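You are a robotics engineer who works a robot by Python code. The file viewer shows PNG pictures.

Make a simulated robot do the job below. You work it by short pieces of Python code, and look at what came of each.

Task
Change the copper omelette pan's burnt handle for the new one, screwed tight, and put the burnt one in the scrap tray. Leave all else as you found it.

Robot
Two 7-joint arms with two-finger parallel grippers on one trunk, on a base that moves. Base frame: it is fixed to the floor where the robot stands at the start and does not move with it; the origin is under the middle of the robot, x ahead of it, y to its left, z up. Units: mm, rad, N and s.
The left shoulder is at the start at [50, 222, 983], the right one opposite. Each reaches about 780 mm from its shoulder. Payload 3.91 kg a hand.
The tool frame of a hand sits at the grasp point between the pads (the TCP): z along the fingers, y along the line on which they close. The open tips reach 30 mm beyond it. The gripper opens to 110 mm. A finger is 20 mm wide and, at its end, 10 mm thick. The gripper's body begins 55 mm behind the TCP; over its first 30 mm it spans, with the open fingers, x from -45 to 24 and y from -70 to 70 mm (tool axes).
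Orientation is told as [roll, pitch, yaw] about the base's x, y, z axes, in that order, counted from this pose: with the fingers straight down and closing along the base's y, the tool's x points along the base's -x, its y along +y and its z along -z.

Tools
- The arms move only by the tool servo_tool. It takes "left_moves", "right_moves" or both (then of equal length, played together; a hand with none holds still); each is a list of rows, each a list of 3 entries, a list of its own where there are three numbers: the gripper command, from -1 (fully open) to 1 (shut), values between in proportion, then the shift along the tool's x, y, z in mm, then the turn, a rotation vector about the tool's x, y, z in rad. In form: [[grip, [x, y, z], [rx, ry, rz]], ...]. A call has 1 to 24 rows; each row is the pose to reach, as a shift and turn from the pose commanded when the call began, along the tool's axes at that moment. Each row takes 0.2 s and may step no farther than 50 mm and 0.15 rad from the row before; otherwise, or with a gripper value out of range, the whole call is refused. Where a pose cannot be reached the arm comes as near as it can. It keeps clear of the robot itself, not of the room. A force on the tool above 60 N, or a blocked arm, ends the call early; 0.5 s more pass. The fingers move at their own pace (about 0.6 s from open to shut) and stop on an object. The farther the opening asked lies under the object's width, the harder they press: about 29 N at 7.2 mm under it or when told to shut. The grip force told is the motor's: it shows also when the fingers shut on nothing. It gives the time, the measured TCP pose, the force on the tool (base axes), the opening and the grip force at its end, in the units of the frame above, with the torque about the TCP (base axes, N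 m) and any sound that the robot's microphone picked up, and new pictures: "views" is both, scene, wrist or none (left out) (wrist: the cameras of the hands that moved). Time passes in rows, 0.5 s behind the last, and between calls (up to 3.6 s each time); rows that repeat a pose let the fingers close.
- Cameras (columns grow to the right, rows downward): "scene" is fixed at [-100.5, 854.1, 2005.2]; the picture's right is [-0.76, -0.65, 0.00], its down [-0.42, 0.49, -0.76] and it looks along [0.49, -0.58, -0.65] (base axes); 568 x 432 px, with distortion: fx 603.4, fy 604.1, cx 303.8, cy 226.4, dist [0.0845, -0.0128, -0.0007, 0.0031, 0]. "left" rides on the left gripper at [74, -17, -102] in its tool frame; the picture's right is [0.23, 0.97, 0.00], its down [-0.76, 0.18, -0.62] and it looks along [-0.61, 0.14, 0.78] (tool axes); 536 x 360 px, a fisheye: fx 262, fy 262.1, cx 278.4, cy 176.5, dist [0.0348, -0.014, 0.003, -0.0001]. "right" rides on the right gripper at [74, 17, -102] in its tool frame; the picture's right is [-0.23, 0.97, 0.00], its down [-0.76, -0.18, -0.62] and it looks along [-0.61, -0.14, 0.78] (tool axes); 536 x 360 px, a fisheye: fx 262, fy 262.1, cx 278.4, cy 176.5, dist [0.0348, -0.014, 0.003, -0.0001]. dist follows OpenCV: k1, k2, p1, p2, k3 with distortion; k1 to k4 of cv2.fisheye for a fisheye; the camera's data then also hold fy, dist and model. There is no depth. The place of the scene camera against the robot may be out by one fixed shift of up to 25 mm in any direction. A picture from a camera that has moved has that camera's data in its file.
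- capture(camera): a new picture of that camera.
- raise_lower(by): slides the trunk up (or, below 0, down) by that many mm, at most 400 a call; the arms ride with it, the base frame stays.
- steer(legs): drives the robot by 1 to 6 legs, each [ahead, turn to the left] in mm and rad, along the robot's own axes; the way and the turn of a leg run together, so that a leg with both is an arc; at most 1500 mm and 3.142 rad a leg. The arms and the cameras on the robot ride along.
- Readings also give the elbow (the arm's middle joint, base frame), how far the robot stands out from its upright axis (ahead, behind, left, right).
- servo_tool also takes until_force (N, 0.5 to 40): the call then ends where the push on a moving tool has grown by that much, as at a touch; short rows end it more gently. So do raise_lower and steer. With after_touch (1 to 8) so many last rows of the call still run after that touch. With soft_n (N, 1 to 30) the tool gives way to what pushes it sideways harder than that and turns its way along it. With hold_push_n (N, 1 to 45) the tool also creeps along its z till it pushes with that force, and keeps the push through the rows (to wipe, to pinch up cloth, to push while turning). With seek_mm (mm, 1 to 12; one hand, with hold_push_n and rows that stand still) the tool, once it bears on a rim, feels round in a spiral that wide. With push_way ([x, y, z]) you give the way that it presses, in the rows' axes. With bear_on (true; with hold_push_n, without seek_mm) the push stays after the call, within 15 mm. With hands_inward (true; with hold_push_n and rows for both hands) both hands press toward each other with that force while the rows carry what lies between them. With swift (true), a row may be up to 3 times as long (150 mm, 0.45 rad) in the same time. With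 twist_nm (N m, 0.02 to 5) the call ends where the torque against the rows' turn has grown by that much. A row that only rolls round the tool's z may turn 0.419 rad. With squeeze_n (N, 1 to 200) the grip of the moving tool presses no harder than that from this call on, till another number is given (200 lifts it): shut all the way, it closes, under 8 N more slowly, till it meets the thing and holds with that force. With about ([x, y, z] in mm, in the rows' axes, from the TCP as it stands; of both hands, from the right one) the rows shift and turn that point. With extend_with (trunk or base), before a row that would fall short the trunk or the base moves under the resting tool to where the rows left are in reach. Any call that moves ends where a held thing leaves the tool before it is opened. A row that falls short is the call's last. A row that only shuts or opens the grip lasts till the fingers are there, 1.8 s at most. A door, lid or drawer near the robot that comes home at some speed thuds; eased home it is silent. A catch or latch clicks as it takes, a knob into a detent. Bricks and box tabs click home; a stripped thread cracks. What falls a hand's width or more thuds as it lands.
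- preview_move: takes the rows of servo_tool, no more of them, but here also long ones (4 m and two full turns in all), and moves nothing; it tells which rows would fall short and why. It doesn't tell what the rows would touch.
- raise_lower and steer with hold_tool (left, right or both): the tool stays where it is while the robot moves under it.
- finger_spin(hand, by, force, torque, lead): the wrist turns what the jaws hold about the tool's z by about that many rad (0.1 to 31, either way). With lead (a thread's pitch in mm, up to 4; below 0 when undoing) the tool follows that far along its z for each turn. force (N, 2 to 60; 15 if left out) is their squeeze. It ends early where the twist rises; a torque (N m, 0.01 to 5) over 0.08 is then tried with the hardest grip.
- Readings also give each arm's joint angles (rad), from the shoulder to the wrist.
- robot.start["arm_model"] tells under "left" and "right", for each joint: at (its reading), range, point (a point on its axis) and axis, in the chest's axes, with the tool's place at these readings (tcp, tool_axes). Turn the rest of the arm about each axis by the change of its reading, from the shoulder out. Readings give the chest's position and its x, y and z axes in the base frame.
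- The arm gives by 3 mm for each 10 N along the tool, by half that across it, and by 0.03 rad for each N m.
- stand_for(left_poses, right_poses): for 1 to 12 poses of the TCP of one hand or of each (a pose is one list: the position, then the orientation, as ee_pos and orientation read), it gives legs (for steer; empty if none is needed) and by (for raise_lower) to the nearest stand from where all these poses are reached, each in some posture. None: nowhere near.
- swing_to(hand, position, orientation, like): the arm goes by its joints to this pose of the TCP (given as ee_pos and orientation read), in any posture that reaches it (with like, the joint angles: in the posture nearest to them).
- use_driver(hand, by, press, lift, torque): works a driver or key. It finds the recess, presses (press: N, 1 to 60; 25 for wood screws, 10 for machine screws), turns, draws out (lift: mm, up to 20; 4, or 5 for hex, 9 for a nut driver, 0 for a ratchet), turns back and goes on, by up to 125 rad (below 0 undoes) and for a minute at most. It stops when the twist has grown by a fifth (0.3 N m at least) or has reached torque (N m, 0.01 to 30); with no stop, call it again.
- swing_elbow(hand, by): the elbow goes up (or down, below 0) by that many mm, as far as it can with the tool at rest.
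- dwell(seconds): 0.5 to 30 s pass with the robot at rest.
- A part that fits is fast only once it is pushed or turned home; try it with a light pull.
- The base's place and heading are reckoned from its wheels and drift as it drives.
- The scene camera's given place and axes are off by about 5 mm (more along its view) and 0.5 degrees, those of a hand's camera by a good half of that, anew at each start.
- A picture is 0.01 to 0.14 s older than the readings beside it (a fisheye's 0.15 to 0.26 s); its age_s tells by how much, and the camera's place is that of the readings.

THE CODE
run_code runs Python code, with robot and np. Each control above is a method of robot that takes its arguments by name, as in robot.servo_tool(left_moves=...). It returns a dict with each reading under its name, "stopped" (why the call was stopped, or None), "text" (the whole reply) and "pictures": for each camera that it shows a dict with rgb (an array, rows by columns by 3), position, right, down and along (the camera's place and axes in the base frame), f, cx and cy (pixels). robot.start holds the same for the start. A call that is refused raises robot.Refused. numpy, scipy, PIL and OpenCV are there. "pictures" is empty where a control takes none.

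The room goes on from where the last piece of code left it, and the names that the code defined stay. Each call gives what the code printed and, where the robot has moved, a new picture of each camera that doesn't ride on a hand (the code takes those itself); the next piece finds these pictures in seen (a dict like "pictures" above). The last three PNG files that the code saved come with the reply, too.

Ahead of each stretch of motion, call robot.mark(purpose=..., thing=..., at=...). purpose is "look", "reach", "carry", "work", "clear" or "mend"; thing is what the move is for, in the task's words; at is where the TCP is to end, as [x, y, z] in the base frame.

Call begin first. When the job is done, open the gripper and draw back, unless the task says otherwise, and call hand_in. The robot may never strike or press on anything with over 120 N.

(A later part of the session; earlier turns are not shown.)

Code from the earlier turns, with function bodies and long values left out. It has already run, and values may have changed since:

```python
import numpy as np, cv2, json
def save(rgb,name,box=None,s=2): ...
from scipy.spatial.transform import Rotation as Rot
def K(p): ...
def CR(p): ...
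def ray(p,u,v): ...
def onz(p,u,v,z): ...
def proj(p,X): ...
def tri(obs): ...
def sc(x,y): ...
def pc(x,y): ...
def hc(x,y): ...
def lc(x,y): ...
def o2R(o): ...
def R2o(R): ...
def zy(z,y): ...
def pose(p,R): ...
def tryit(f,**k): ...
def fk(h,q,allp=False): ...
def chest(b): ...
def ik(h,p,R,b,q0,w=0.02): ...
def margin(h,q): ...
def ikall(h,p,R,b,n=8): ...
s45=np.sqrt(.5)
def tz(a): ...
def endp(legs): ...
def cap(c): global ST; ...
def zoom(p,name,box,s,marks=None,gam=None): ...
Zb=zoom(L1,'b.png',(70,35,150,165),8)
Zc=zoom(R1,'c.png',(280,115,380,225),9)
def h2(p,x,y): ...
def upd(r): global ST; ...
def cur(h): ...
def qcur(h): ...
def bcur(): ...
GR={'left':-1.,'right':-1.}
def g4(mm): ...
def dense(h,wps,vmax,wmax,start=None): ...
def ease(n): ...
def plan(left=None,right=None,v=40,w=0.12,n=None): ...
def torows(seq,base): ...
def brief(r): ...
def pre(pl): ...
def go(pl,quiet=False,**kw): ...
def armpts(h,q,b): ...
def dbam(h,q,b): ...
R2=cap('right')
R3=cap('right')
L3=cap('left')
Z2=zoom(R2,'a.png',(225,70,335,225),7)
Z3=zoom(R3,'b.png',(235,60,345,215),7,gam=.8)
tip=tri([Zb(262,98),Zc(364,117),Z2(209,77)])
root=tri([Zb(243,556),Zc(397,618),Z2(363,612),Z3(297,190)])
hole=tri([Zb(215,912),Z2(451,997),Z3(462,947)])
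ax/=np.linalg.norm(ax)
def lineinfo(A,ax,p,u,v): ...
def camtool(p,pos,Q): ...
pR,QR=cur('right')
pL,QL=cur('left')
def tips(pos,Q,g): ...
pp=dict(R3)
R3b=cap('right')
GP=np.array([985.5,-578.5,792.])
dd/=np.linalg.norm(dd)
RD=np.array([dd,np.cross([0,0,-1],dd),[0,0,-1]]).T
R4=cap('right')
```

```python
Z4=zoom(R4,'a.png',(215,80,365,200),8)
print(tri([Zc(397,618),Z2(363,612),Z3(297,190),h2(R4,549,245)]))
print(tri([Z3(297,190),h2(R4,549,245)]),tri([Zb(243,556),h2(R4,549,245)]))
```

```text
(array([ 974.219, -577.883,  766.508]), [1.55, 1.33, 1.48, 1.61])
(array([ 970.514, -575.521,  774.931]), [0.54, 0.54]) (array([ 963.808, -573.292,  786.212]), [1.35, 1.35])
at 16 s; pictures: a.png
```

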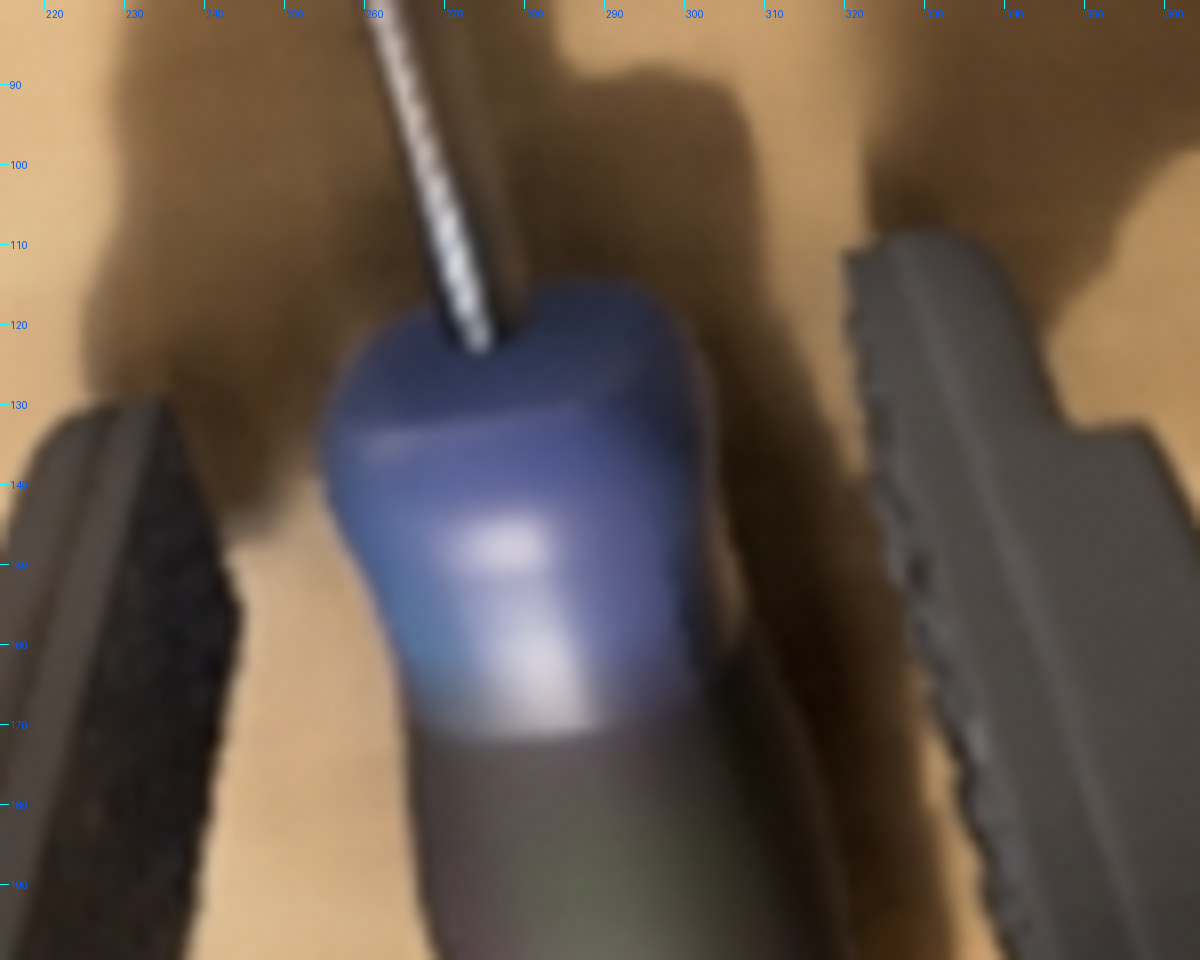

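```python
r=upd(robot.servo_tool(right_moves=[[g4(46),[0,0,2],[0,0,0]],[g4(46),[0,0,4],[0,0,0]]],until_force=2.5)); print(r['stopped'],r['right_ee_pos'],r['right_wrist_force'])
dz=-1.5 if r['stopped'] else 0
r=upd(robot.servo_tool(right_moves=[[1,[0,0,dz],[0,0,0]]]*3)); GR['right']=1; brief(r)
PICK=cur('right')
R5=cap('right'); save(R5['rgb'],'b.png')
```

```text
stopped in row 2 (right hand): the force on the tool changed by as much as was asked; the commanded pose now lies on the row's line, as far along as the tool got [986.5, -578.0, 789.2] [-0.7, 0.0, 0.1]
t: 18.2
left_ee_pos: [829.2, -288.2, 1055.3]
left_orientation: [0.0, 0.0, 0.015]
left_wrist_force: [0.7, -0.1, -0.7]
left_mean force: [-0.14, 0.47, -0.2]
left_torque: [0.01, -0.01, 0.0]
left_finger_gap: 109.8
left_gripper_force: 0.0
left_joint angles: [1.717, 0.112, -1.159, 1.473, 1.686, -2.007, 1.417]
left_elbow: [764.4, -36.1, 1120.0]
right_ee_pos: [985.4, -576.9, 790.5]
right_orientation: [0.003, 0.004, -0.051]
right_wrist_force: [0.5, -0.9, -0.4]
right_mean force: [0.3, -0.01, -0.22]
right_torque: [0.02, 0.01, 0.03]
right_finger_gap: 26.5
right_gripper_force: 29.2
right_joint angles: [1.356, 0.707, -1.496, 1.094, 1.461, -1.44, 0.454]
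right_elbow: [716.5, -673.2, 1018.5]
right joints allow a turn about the tool's z of: [2.443, -3.316]
chest position: [426.0, -277.5, 1070.2]
at 18 s; pictures: scene, b.png
```

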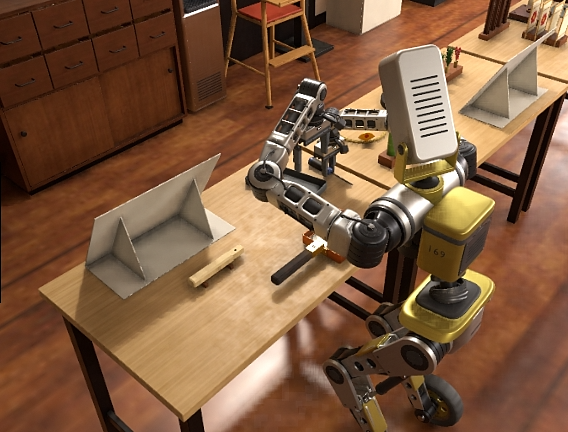

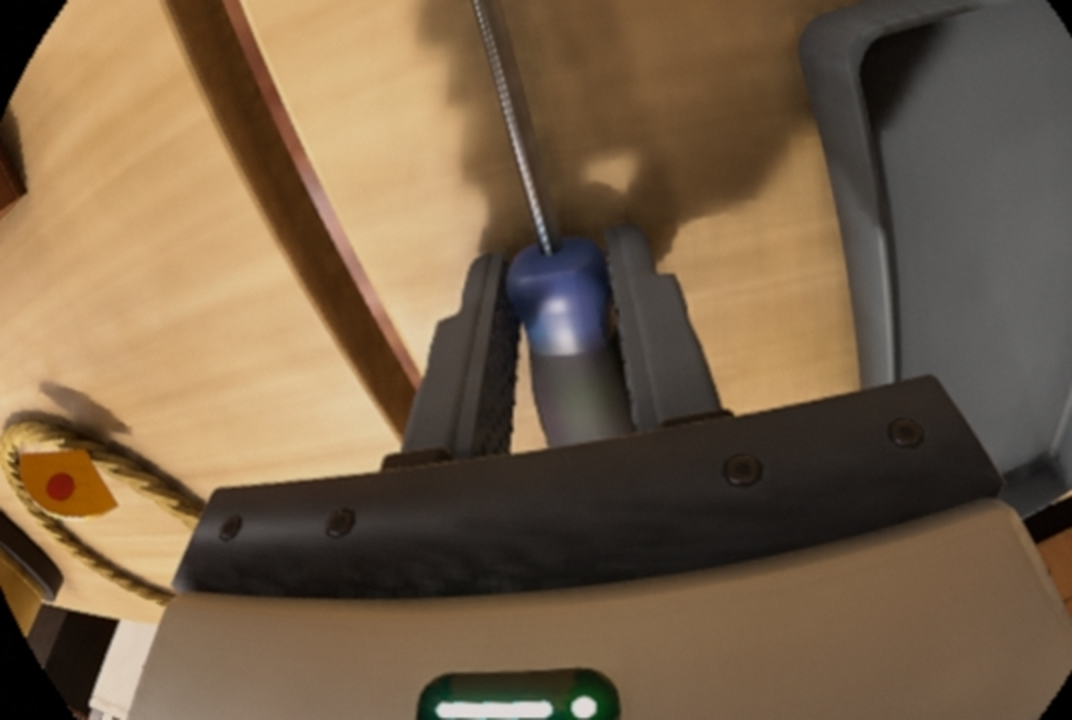

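```python
dH=np.array([0,-s45,-s45]); zR=np.array([0,s45,-s45])
RH=np.array([dH,np.cross(zR,dH),zR]).T; PH=np.array([830,-340,950.])
LH=zy(dH,zR); LHp=PH+RH@np.array([-49,0,16.])
pl=plan(right=[(PICK[0]+[-5,5,70],PICK[1]),(PH,RH)],left=[(LHp-dH*125+[0,5,0],zy([0,-.6,-1],[0,1,0]),g4(60)),(LHp-dH*105,LH,g4(56))]); pre(pl)
def handpts(p,Q,g=60):
    return [(p+Q@np.array(v),r) for v,r in [((0,g/2+8,22),11),((0,-g/2-8,22),11),((0,g/2+12,-5),14),((0,-g/2-12,-5),14),((0,g/2+12,-35),14),((0,-g/2-12,-35),14),((-10,45,-85),38),((-10,-45,-85),38),((-10,0,-85),38),((0,0,-140),45),((0,0,-190),50),((85,0,-115),35)]]
def mind(A,B): return min(np.linalg.norm(a-b)-r-s for a,r in A for b,s in B)
for (pL_,QL_,gl),(pR_,QR_,gr) in zip(pl['left'],pl['right']):
    drv=[(pR_+QR_@np.array([x,0,16]),15 if x<16 else 4) for x in (-78,-50,-20,10,60,119)]
    print(round(mind(handpts(pL_,QL_,55*(1-gl)),handpts(pR_,QR_,26)+drv)),drv[-1][0].round(),end='; ')
```

```text
19 rows
every row is in reach
218 [ 866. -570.  784.]; 214 [ 865. -569.  813.]; 216 [ 861. -566.  845.]; 227 [ 858. -573.  852.]; 225 [ 855. -577.  858.]; 223 [ 853. -580.  863.]; 220 [ 851. -580.  866.]; 216 [ 849. -578.  868.]; 212 [ 848. -573.  870.]; 206 [ 847. -566.  870.]; 198 [ 846. -556.  870.]; 189 [ 845. -544.  869.]; 178 [ 844. -528.  867.]; 148 [ 842. -510.  865.]; 116 [ 840. -488.  862.]; 83 [ 837. -464.  860.]; 54 [ 834. -437.  857.]; 42 [ 831. -419.  855.]; 39 [ 830. -413.  855.];
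at 18 s; pictures: scene
```

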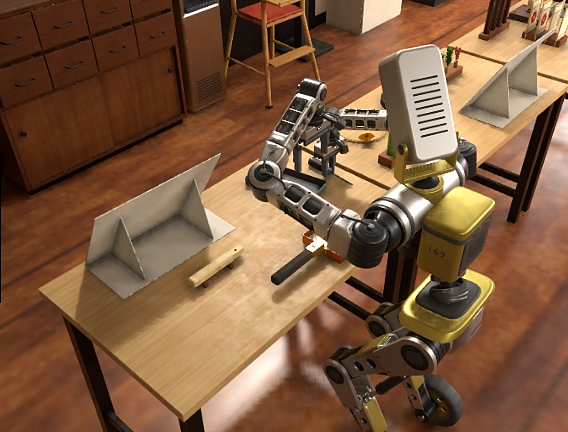

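```python
robot.mark(purpose='carry',thing='screwdriver',at=[830,-340,950])
go(pl)
L6=cap('left'); R6=cap('right'); save(L6['rgb'],'a.png'); save(R6['rgb'],'b.png'); H6={h:cur(h) for h in GR}
```

```text
STOPPED stopped in row 7 (right hand): the held thing left the tool; the commanded pose is now the measured one
t: 20.0
left_ee_pos: [829.0, -235.4, 1061.0]
left_orientation: [-0.205, -0.007, 0.011]
left_wrist_force: [-0.8, 0.2, -0.4]
left_torque: [-0.01, -0.01, 0.01]
left_finger_gap: 84.9
left_gripper_force: 0.0
left_joint angles: [1.768, 0.419, -1.218, 1.676, 1.855, -1.772, 1.346]
left_elbow: [741.9, 54.8, 1129.6]
right_ee_pos: [968.6, -557.6, 891.7]
right_orientation: [0.096, -0.118, 0.2]
right_wrist_force: [-1.1, 0.4, 0.4]
right_torque: [0.01, -0.01, 0.0]
right_finger_gap: 0.0
right_gripper_force: 16.8
right_joint angles: [1.473, 0.855, -1.381, 1.374, 1.538, -1.531, 0.323]
right_elbow: [692.7, -708.5, 1050.1]
left joints allow a turn about the tool's z of: [4.363, -1.745]
right joints allow a turn about the tool's z of: [2.618, -3.316]
chest position: [426.7, -277.4, 1068.5]
stopped in row 7 (right hand): the held thing left the tool; the commanded pose is now the measured one
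at 20 s; pictures: scene, a.png, b.png
```

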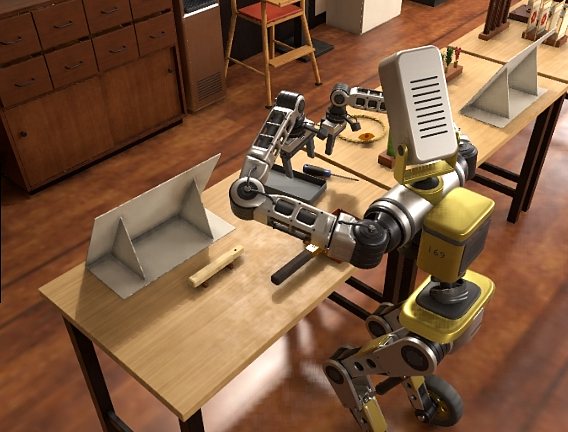

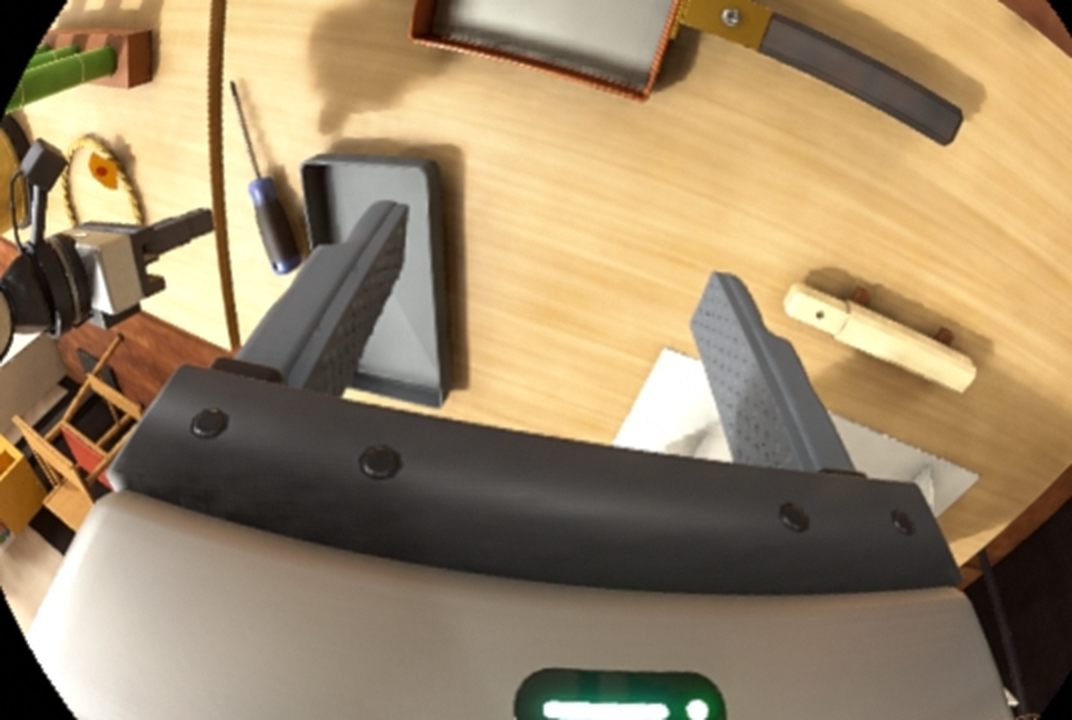

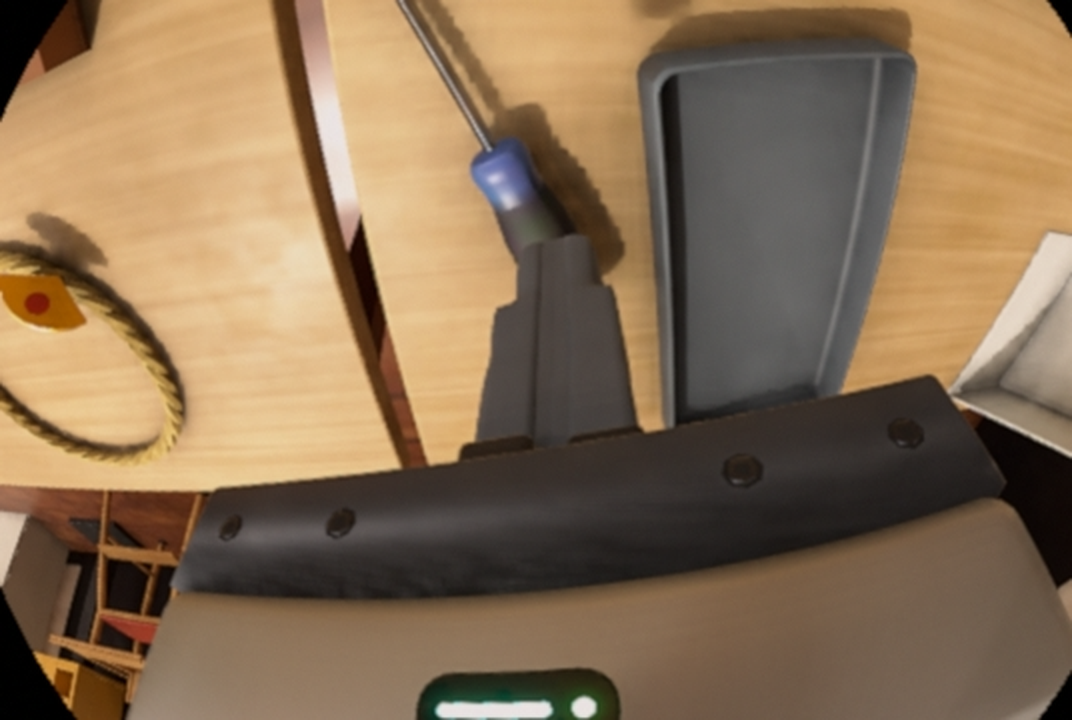

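```python
GR['left']=g4(85)
L6=cap('left'); R6=cap('right'); print(L6['age_s'],R6['age_s'])
Z6=zoom(L6,'a.png',(95,30,185,150),8); Y6=zoom(R6,'b.png',(190,0,370,150),6)
```

```text
0.213 0.245
at 20 s; pictures: a.png, b.png
```

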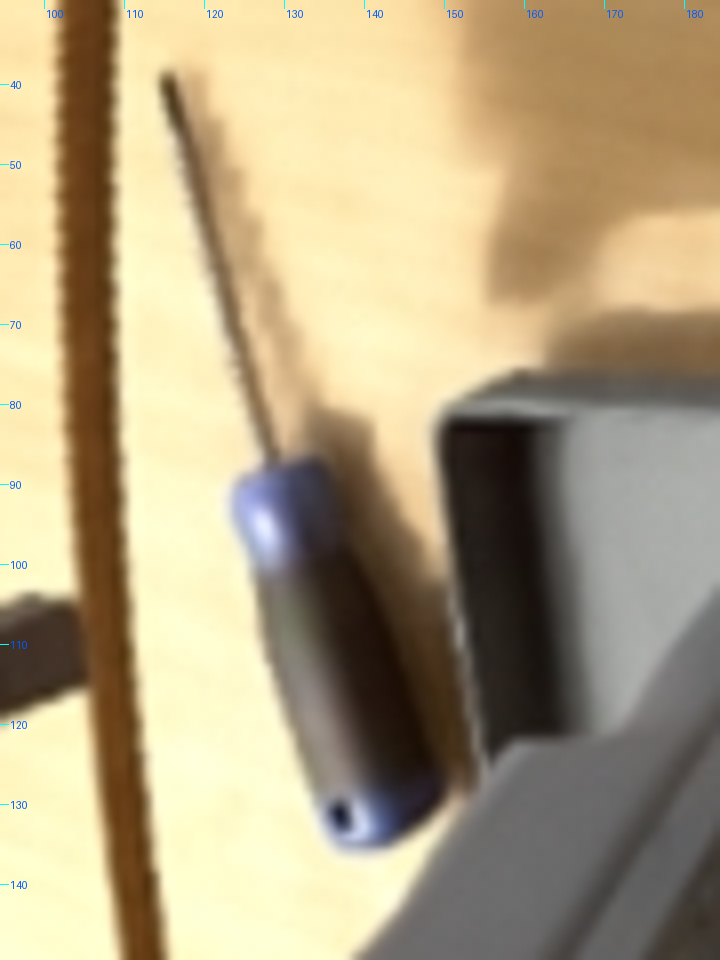

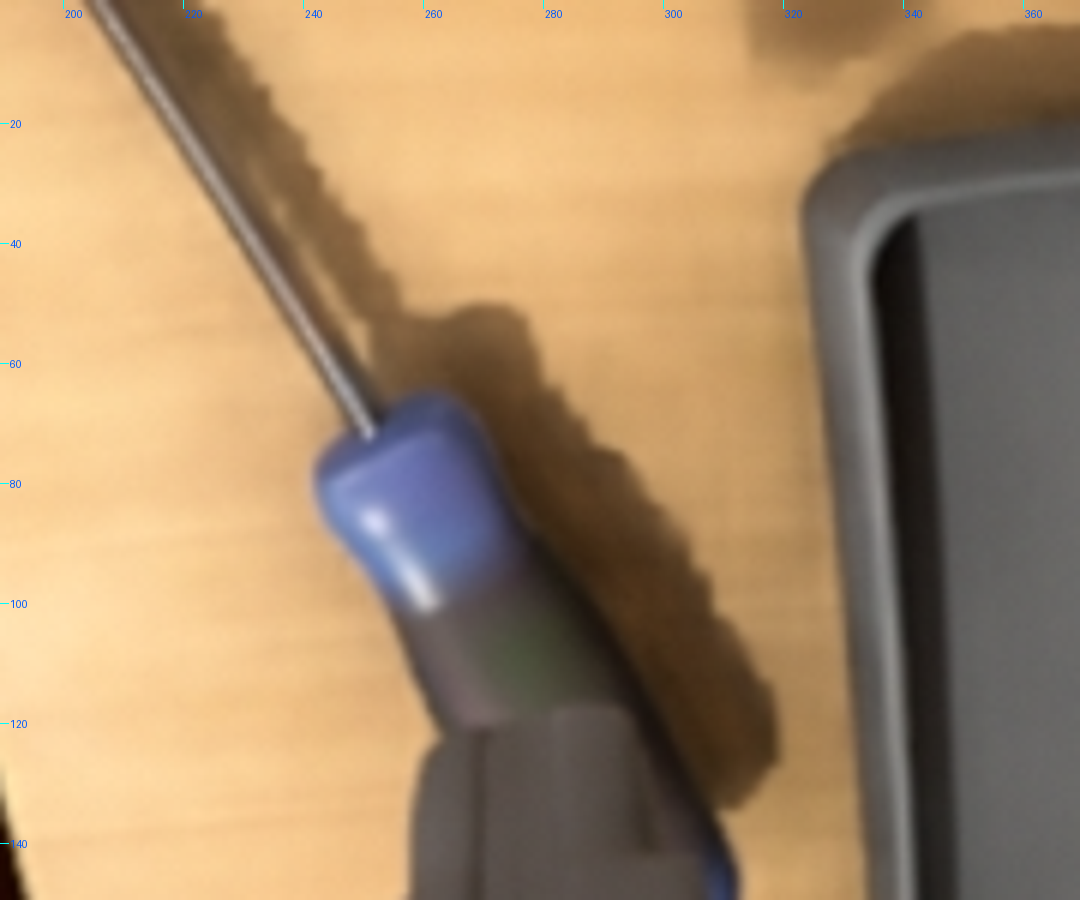

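```python
print('root',tri([Z6(277,472),Y6(374,433)]), onz(*Y6(374,433),773), onz(*Y6(100,0),770), onz(*Z6(167,74),768), onz(*Z6(277,472),773),onz(*Z6(338,815),789))
print('tray rim',[onz(*Y6(*q),787) for q in [(862,250),(905,890)]],'base',[onz(*Y6(*q),759) for q in [(803,215),(868,890)]])
print('tray',[onz(*h2(R6,*q),787) for q in [(660,72),(913,57),(838,393),(672,425)]])
print(seen['scene'].keys()); save(seen['scene']['rgb'],'a.png',(280,140,380,210),10)
```

```text
root (array([ 964.138, -566.535,  775.337]), [0.33, 0.33]) [ 964.676 -566.576  773.   ] [ 900.86  -597.326  770.   ] [ 870.891 -608.688  768.   ] [ 965.774 -568.586  773.   ] [1048.486 -540.722  789.   ]
tray rim [array([ 936.398, -502.535,  787.   ]), array([1044.132, -484.074,  787.   ])] base [array([ 938.505, -502.663,  759.   ]), array([1066.056, -479.825,  759.   ])]
tray [array([ 931.804, -505.823,  787.   ]), array([ 912.969, -384.692,  787.   ]), array([1140.284, -350.041,  787.   ]), array([1149.737, -474.365,  787.   ])]
dict_keys(['position', 'right', 'down', 'along', 'f', 'cx', 'cy', 'fy', 'dist', 'model', 'age_s', 'rgb'])
at 20 s; pictures: a.png
```

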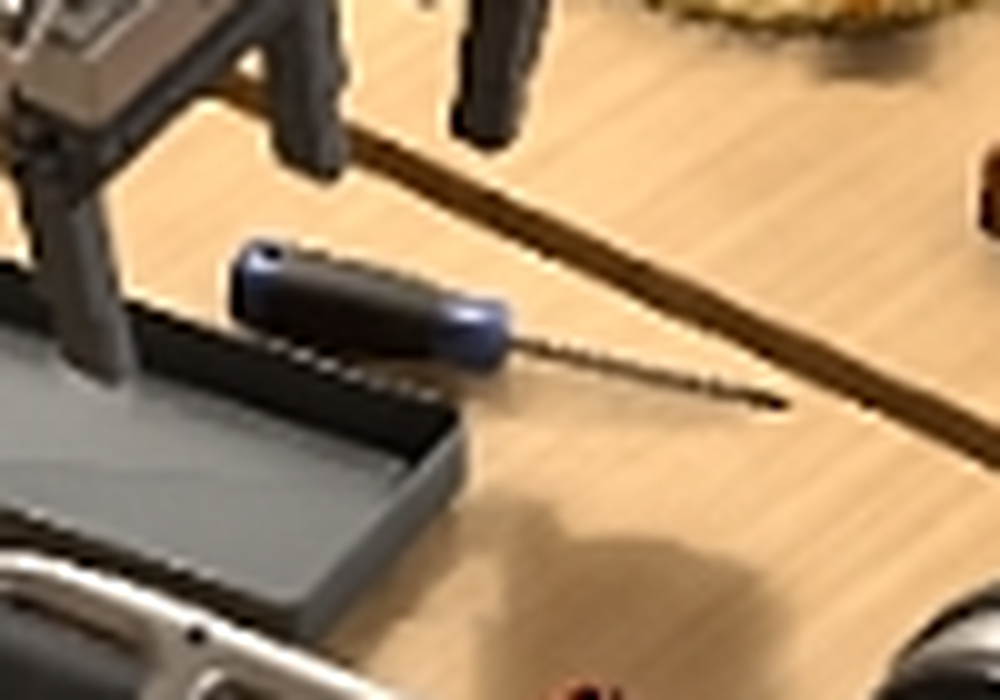

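```python
def hold(pl,n=1): return {h:s+[s[-1]]*n for h,s in pl.items()}
dd=-np.array([.91,.415,0]); dd/=np.linalg.norm(dd); RD=np.array([dd,np.cross([0,0,-1],dd),[0,0,-1]]).T
GP=np.array([965,-567,791.])-dd*45
robot.mark(purpose='mend',thing='screwdriver',at=[float(x) for x in GP])
go(hold(plan(right=[(GP+[0,0,45],RD,g4(48))],v=25)))
R7=cap('right'); L7=cap('left'); Y7=zoom(R7,'b.png',(190,0,370,215),5)
```

```text
t: 21.7
left_ee_pos: [828.7, -234.9, 1061.1]
left_orientation: [-0.205, -0.007, 0.011]
left_wrist_force: [-0.6, 0.4, 0.5]
left_torque: [0.01, -0.01, 0.04]
left_finger_gap: 84.9
left_gripper_force: 0.1
left_joint angles: [1.768, 0.421, -1.218, 1.676, 1.855, -1.773, 1.346]
left_elbow: [741.9, 54.8, 1129.6]
right_ee_pos: [1005.3, -549.9, 834.6]
right_orientation: [-0.004, 0.0, 0.432]
right_wrist_force: [1.1, -1.3, 0.2]
right_torque: [-0.01, 0.0, -0.02]
right_finger_gap: 48.1
right_gripper_force: 0.0
right_joint angles: [1.431, 0.613, -1.456, 1.028, 1.45, -1.541, -0.005]
right_elbow: [733.9, -647.7, 1035.1]
right joints allow a turn about the tool's z of: [2.967, -2.967]
chest position: [426.5, -277.2, 1068.5]
at 22 s; pictures: scene, b.png
```

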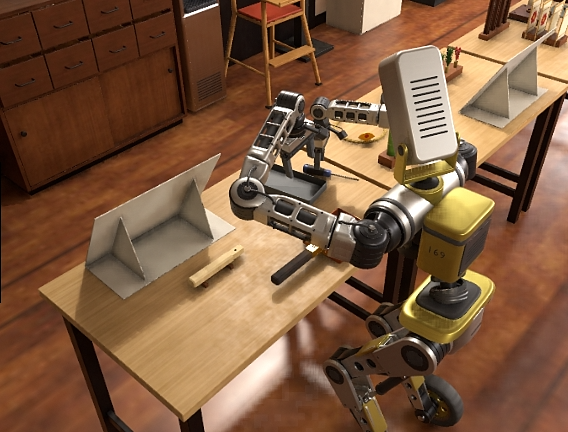

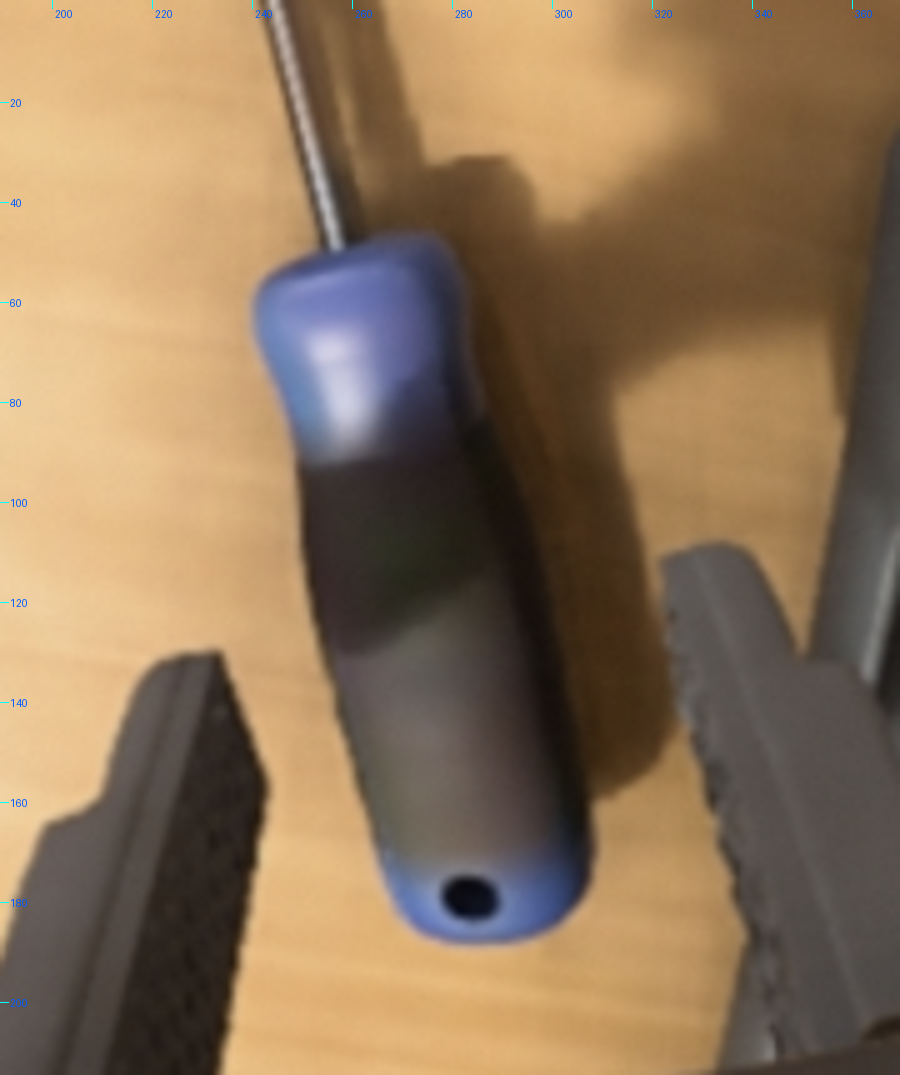

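```python
pR,QR=cur('right')
def T(X): return QR.T@(X-pR)
for n,q,z in [('shaft',(277,0),771),('root',(341,255),774),('hole',(470,898),789),('end',(490,945),783),('l1',(255,320),774),('r1',(465,290),774),('l2',(318,620),774),('r2',(545,570),774),('l3',(378,860),774),('r3',(592,830),774)]:
    X=onz(*Y7(*q),z); print(n,X,T(X))
```

```text
shaft [ 935.733 -583.537  771.   ] [77.26  -1.166 63.605]
root [ 965.307 -570.336  774.   ] [44.875 -1.571 60.607]
hole [1048.474 -536.511  789.   ] [-44.813  -5.735  45.623]
end [1061.854 -530.303  783.   ] [-59.563  -5.675  51.623]
l1 [ 975.403 -579.474  774.   ] [ 39.533 -14.097  60.657]
r1 [ 966.761 -554.638  774.   ] [36.982 12.076 60.552]
l2 [1016.056 -564.983  774.   ] [ -3.453 -17.958  60.672]
r2 [1002.24  -535.956  774.   ] [-3.059 14.186 60.544]
l3 [1055.815 -549.498  774.   ] [-46.043 -20.542  60.683]
r3 [1043.284 -518.128  774.   ] [-47.797  13.192  60.548]
at 22 s; pictures: none, as the robot has not moved
```

```python
GP=pR+QR@np.array([0,-3.5,0]); GP[2]=791.; RD=QR@Rot.from_rotvec([0,0,.02]).as_matrix(); RD=zy([0,0,-1],RD[:,1])
pl=plan(right=[(GP+[0,0,25],RD,g4(46)),(GP,RD,g4(46))],v=14)
pl['right']+=[(GP,RD,1.)]*3
go(pl)
PICK=cur('right')
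R8=cap('right'); save(R8['rgb'],'b.png')
```

```text
t: 24.1
left_ee_pos: [828.7, -234.9, 1061.1]
left_orientation: [-0.205, -0.007, 0.011]
left_wrist_force: [0.5, 0.5, 0.0]
left_mean force: [0.26, 0.01, -0.23]
left_torque: [0.02, -0.01, -0.01]
left_finger_gap: 84.9
left_gripper_force: 0.1
left_joint angles: [1.768, 0.421, -1.218, 1.676, 1.855, -1.773, 1.346]
left_elbow: [741.9, 54.8, 1129.6]
right_ee_pos: [1006.3, -552.5, 791.8]
right_orientation: [0.003, 0.0, 0.409]
right_wrist_force: [-0.4, 0.7, 0.3]
right_mean force: [0.39, 0.0, -0.22]
right_torque: [-0.04, -0.01, 0.01]
right_finger_gap: 32.5
right_gripper_force: 29.0
right_joint angles: [1.353, 0.59, -1.454, 0.969, 1.428, -1.464, -0.019]
right_elbow: [737.1, -645.4, 1012.0]
right joints allow a turn about the tool's z of: [2.967, -2.967]
chest position: [426.6, -277.1, 1068.5]
at 24 s; pictures: scene, b.png
```

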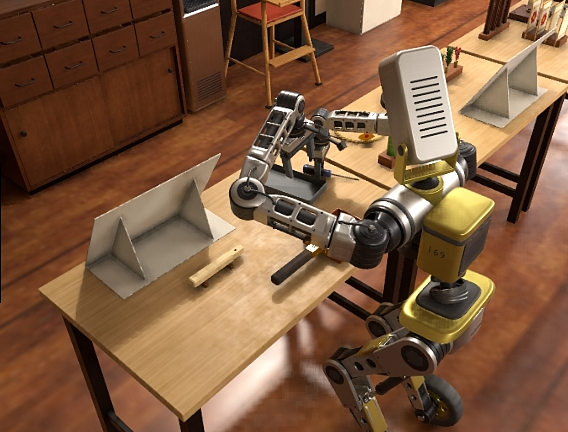

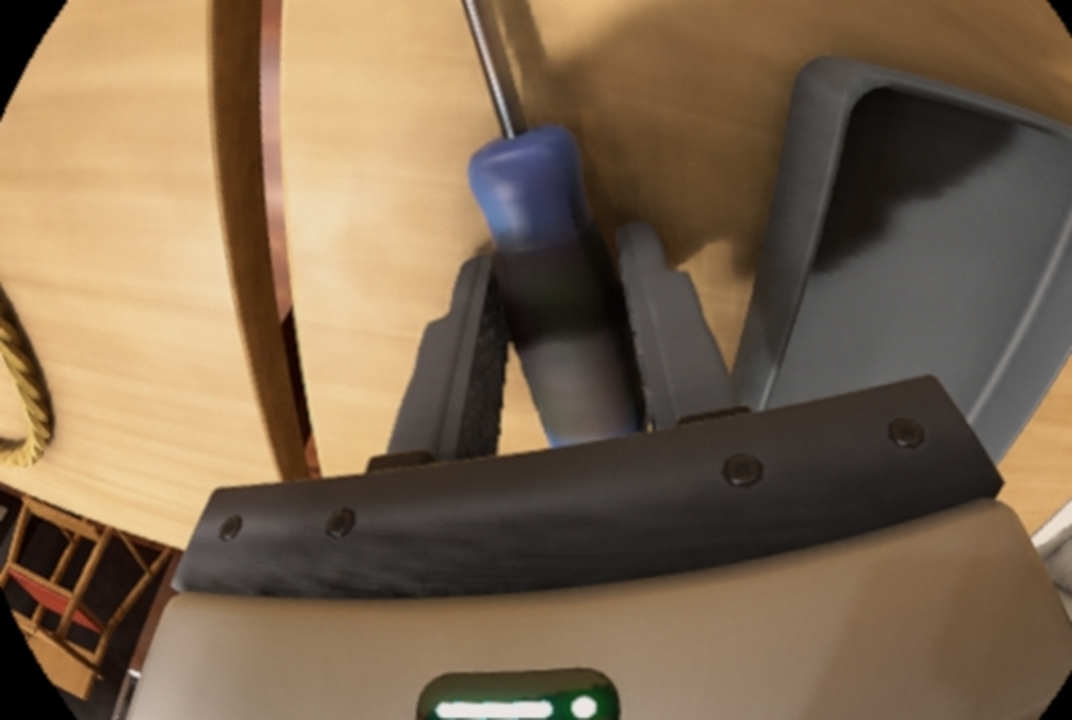

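```python
robot.mark(purpose='carry',thing='screwdriver',at=[830,-330,950])
go(plan(right=[(PICK[0]+[0,0,45],PICK[1])],v=14))
R9=cap('right'); save(R9['rgb'],'b.png')
```

```text
t: 25.6
left_ee_pos: [828.8, -234.9, 1061.1]
left_orientation: [-0.205, -0.007, 0.011]
left_wrist_force: [0.3, 0.0, 0.0]
left_torque: [0.0, 0.02, 0.01]
left_finger_gap: 84.9
left_gripper_force: 0.0
left_joint angles: [1.768, 0.421, -1.218, 1.676, 1.855, -1.773, 1.346]
left_elbow: [741.9, 54.8, 1129.6]
right_ee_pos: [1007.1, -552.3, 834.6]
right_orientation: [0.003, 0.0, 0.409]
right_wrist_force: [0.5, 1.3, 0.0]
right_torque: [0.0, -0.04, -0.01]
right_finger_gap: 32.5
right_gripper_force: 28.9
right_joint angles: [1.442, 0.611, -1.47, 1.007, 1.471, -1.536, -0.002]
right_elbow: [733.7, -652.1, 1036.7]
right joints allow a turn about the tool's z of: [2.967, -2.967]
chest position: [426.6, -277.2, 1068.5]
at 26 s; pictures: scene, b.png
```

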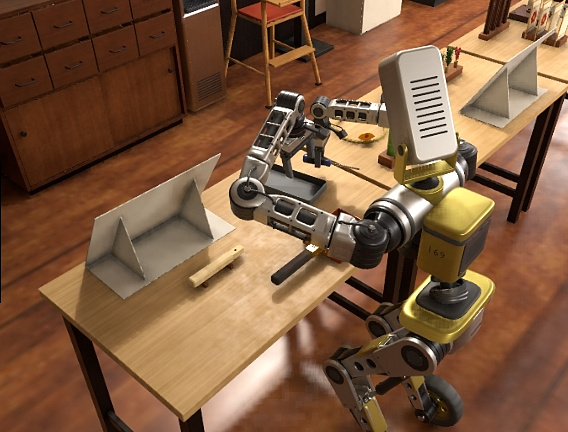

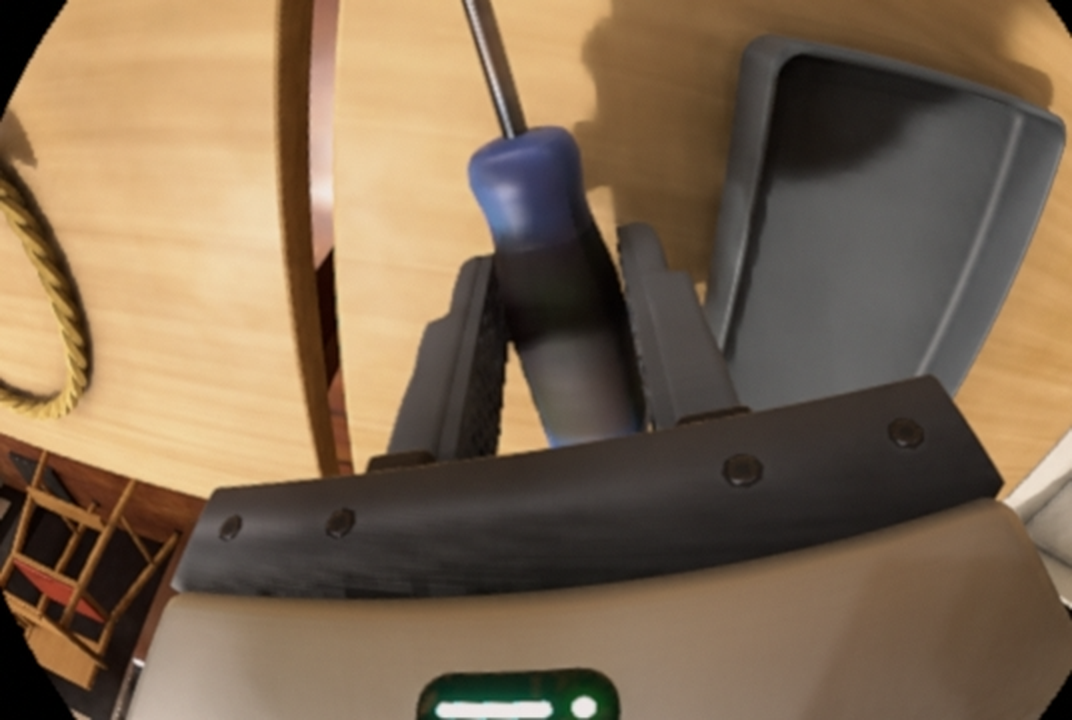

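```python
PH=np.array([830,-325,960.]); LHp=PH+RH@np.array([-42,0,16.5])
pl=plan(right=[(PH,RH)],left=[(LHp-dH*105+[0,10,0],zy([0,-.8,-1],[0,1,0]),g4(60)),(LHp-dH*72,LH,g4(52))],v=32,w=.11); r=pre(pl)
for (pL_,QL_,gl),(pR_,QR_,gr) in zip(pl['left'],pl['right']):
    drv=[(pR_+QR_@np.array([x,0,16]),16 if x<45 else 4) for x in (-50,-20,10,40,90,148)]
    print(round(mind(handpts(pL_,QL_,55*(1-gl)),handpts(pR_,QR_,32)+drv)),drv[-1][0].round(),end='; ')
if 'every row' in r['text']:
    go(hold(pl))
    L10=cap('left'); R10=cap('right'); save(L10['rgb'],'a.png'); save(R10['rgb'],'b.png'); H10={h:cur(h) for h in GR}
```

```text
15 rows
every row is in reach
253 [ 870. -610.  819.]; 243 [ 865. -605.  820.]; 227 [ 858. -597.  821.]; 211 [ 853. -587.  822.]; 196 [ 848. -576.  823.]; 181 [ 844. -564.  825.]; 167 [ 841. -550.  826.]; 154 [ 839. -535.  827.]; 142 [ 837. -519.  829.]; 131 [ 835. -501.  831.]; 121 [ 834. -481.  833.]; 89 [ 833. -460.  837.]; 52 [ 831. -437.  840.]; 32 [ 830. -423.  843.]; 27 [ 830. -418.  844.]; t: 29.4
left_ee_pos: [830.7, -233.1, 1027.7]
left_orientation: [-0.782, 0.001, -0.003]
left_wrist_force: [0.2, 0.0, 0.3]
left_torque: [-0.03, -0.02, 0.0]
left_finger_gap: 52.6
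left_gripper_force: 0.0
left_joint angles: [1.395, 0.709, -1.026, 1.906, 1.888, -1.293, 1.173]
left_elbow: [705.3, 131.8, 1036.4]
right_ee_pos: [830.3, -324.9, 961.0]
right_orientation: [0.002, -0.782, 1.564]
right_wrist_force: [-0.9, 0.2, -2.1]
right_torque: [0.02, 0.03, 0.0]
right_finger_gap: 32.5
right_gripper_force: 29.2
right_joint angles: [1.293, 0.819, -1.14, 1.984, 1.822, -1.141, -0.466]
right_elbow: [692.2, -700.5, 1018.4]
left joints allow a turn about the tool's z of: [4.189, -1.92]
right joints allow a turn about the tool's z of: [4.189, -2.443]
chest position: [425.2, -277.0, 1068.4]
at 29 s; pictures: scene, a.png, b.png
```

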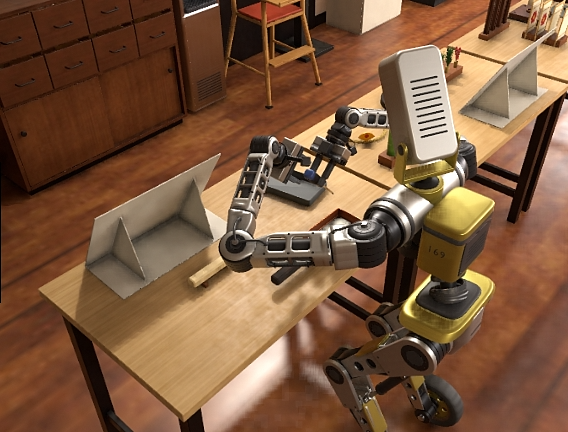

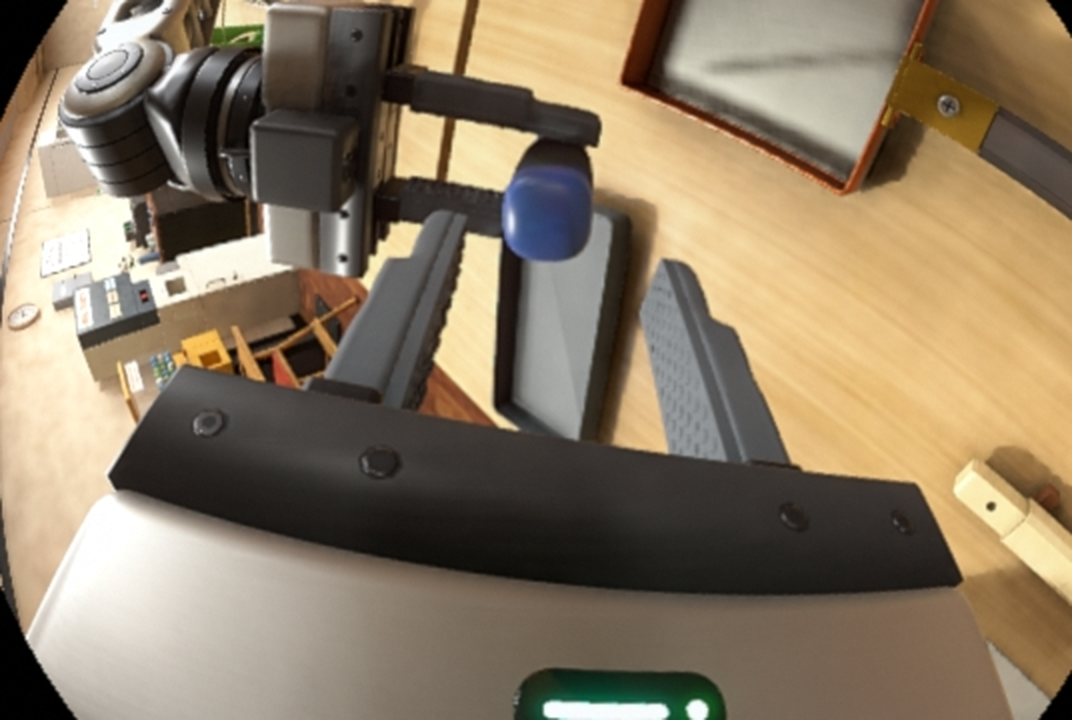

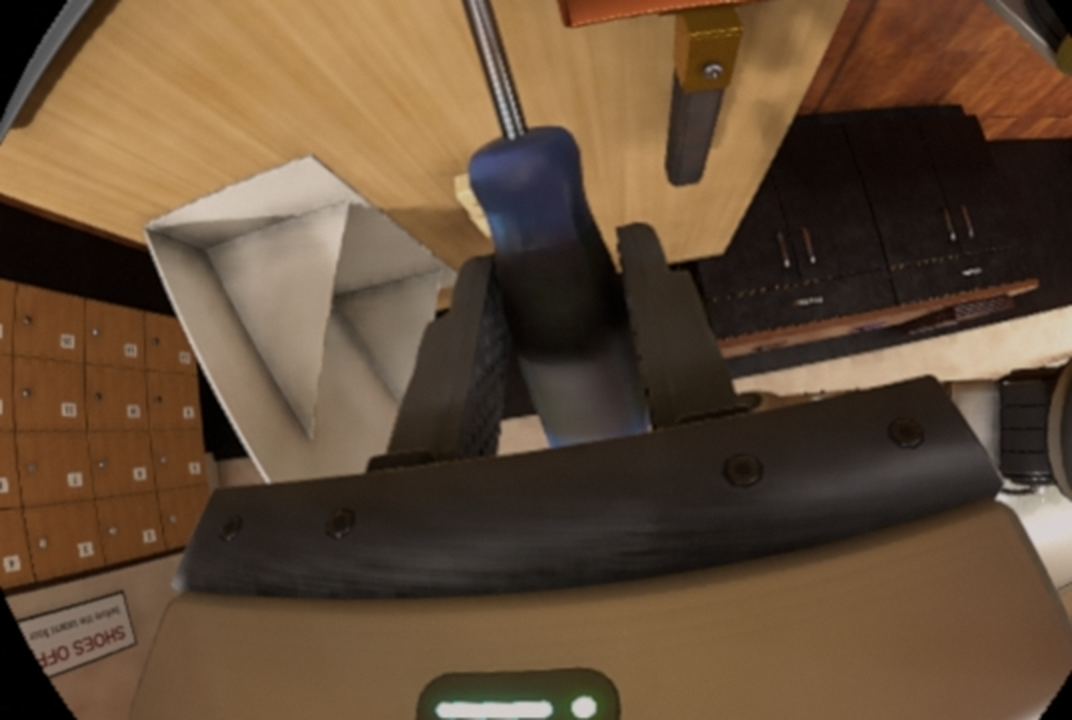

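```python
pR,QR=cur('right'); pL,QL=cur('left')
mk=[pR+QR@np.array([x,0,16.5]) for x in (-63,0,45,148)]+[pR+QR@np.array([-55,y,16.5+z]) for y in(-15,15) for z in(-15,15)]+tips(pR,QR,36.5)
Z10=zoom(L10,'a.png',(180,25,350,150),7,marks=mk,gam=.8)
Z10s=zoom(L10,'b.png',(410,10,536,120),9)
Y10=zoom(R10,'c.png',(310,0,400,100),10)
```

```text
at 29 s; pictures: a.png, b.png, c.png
```

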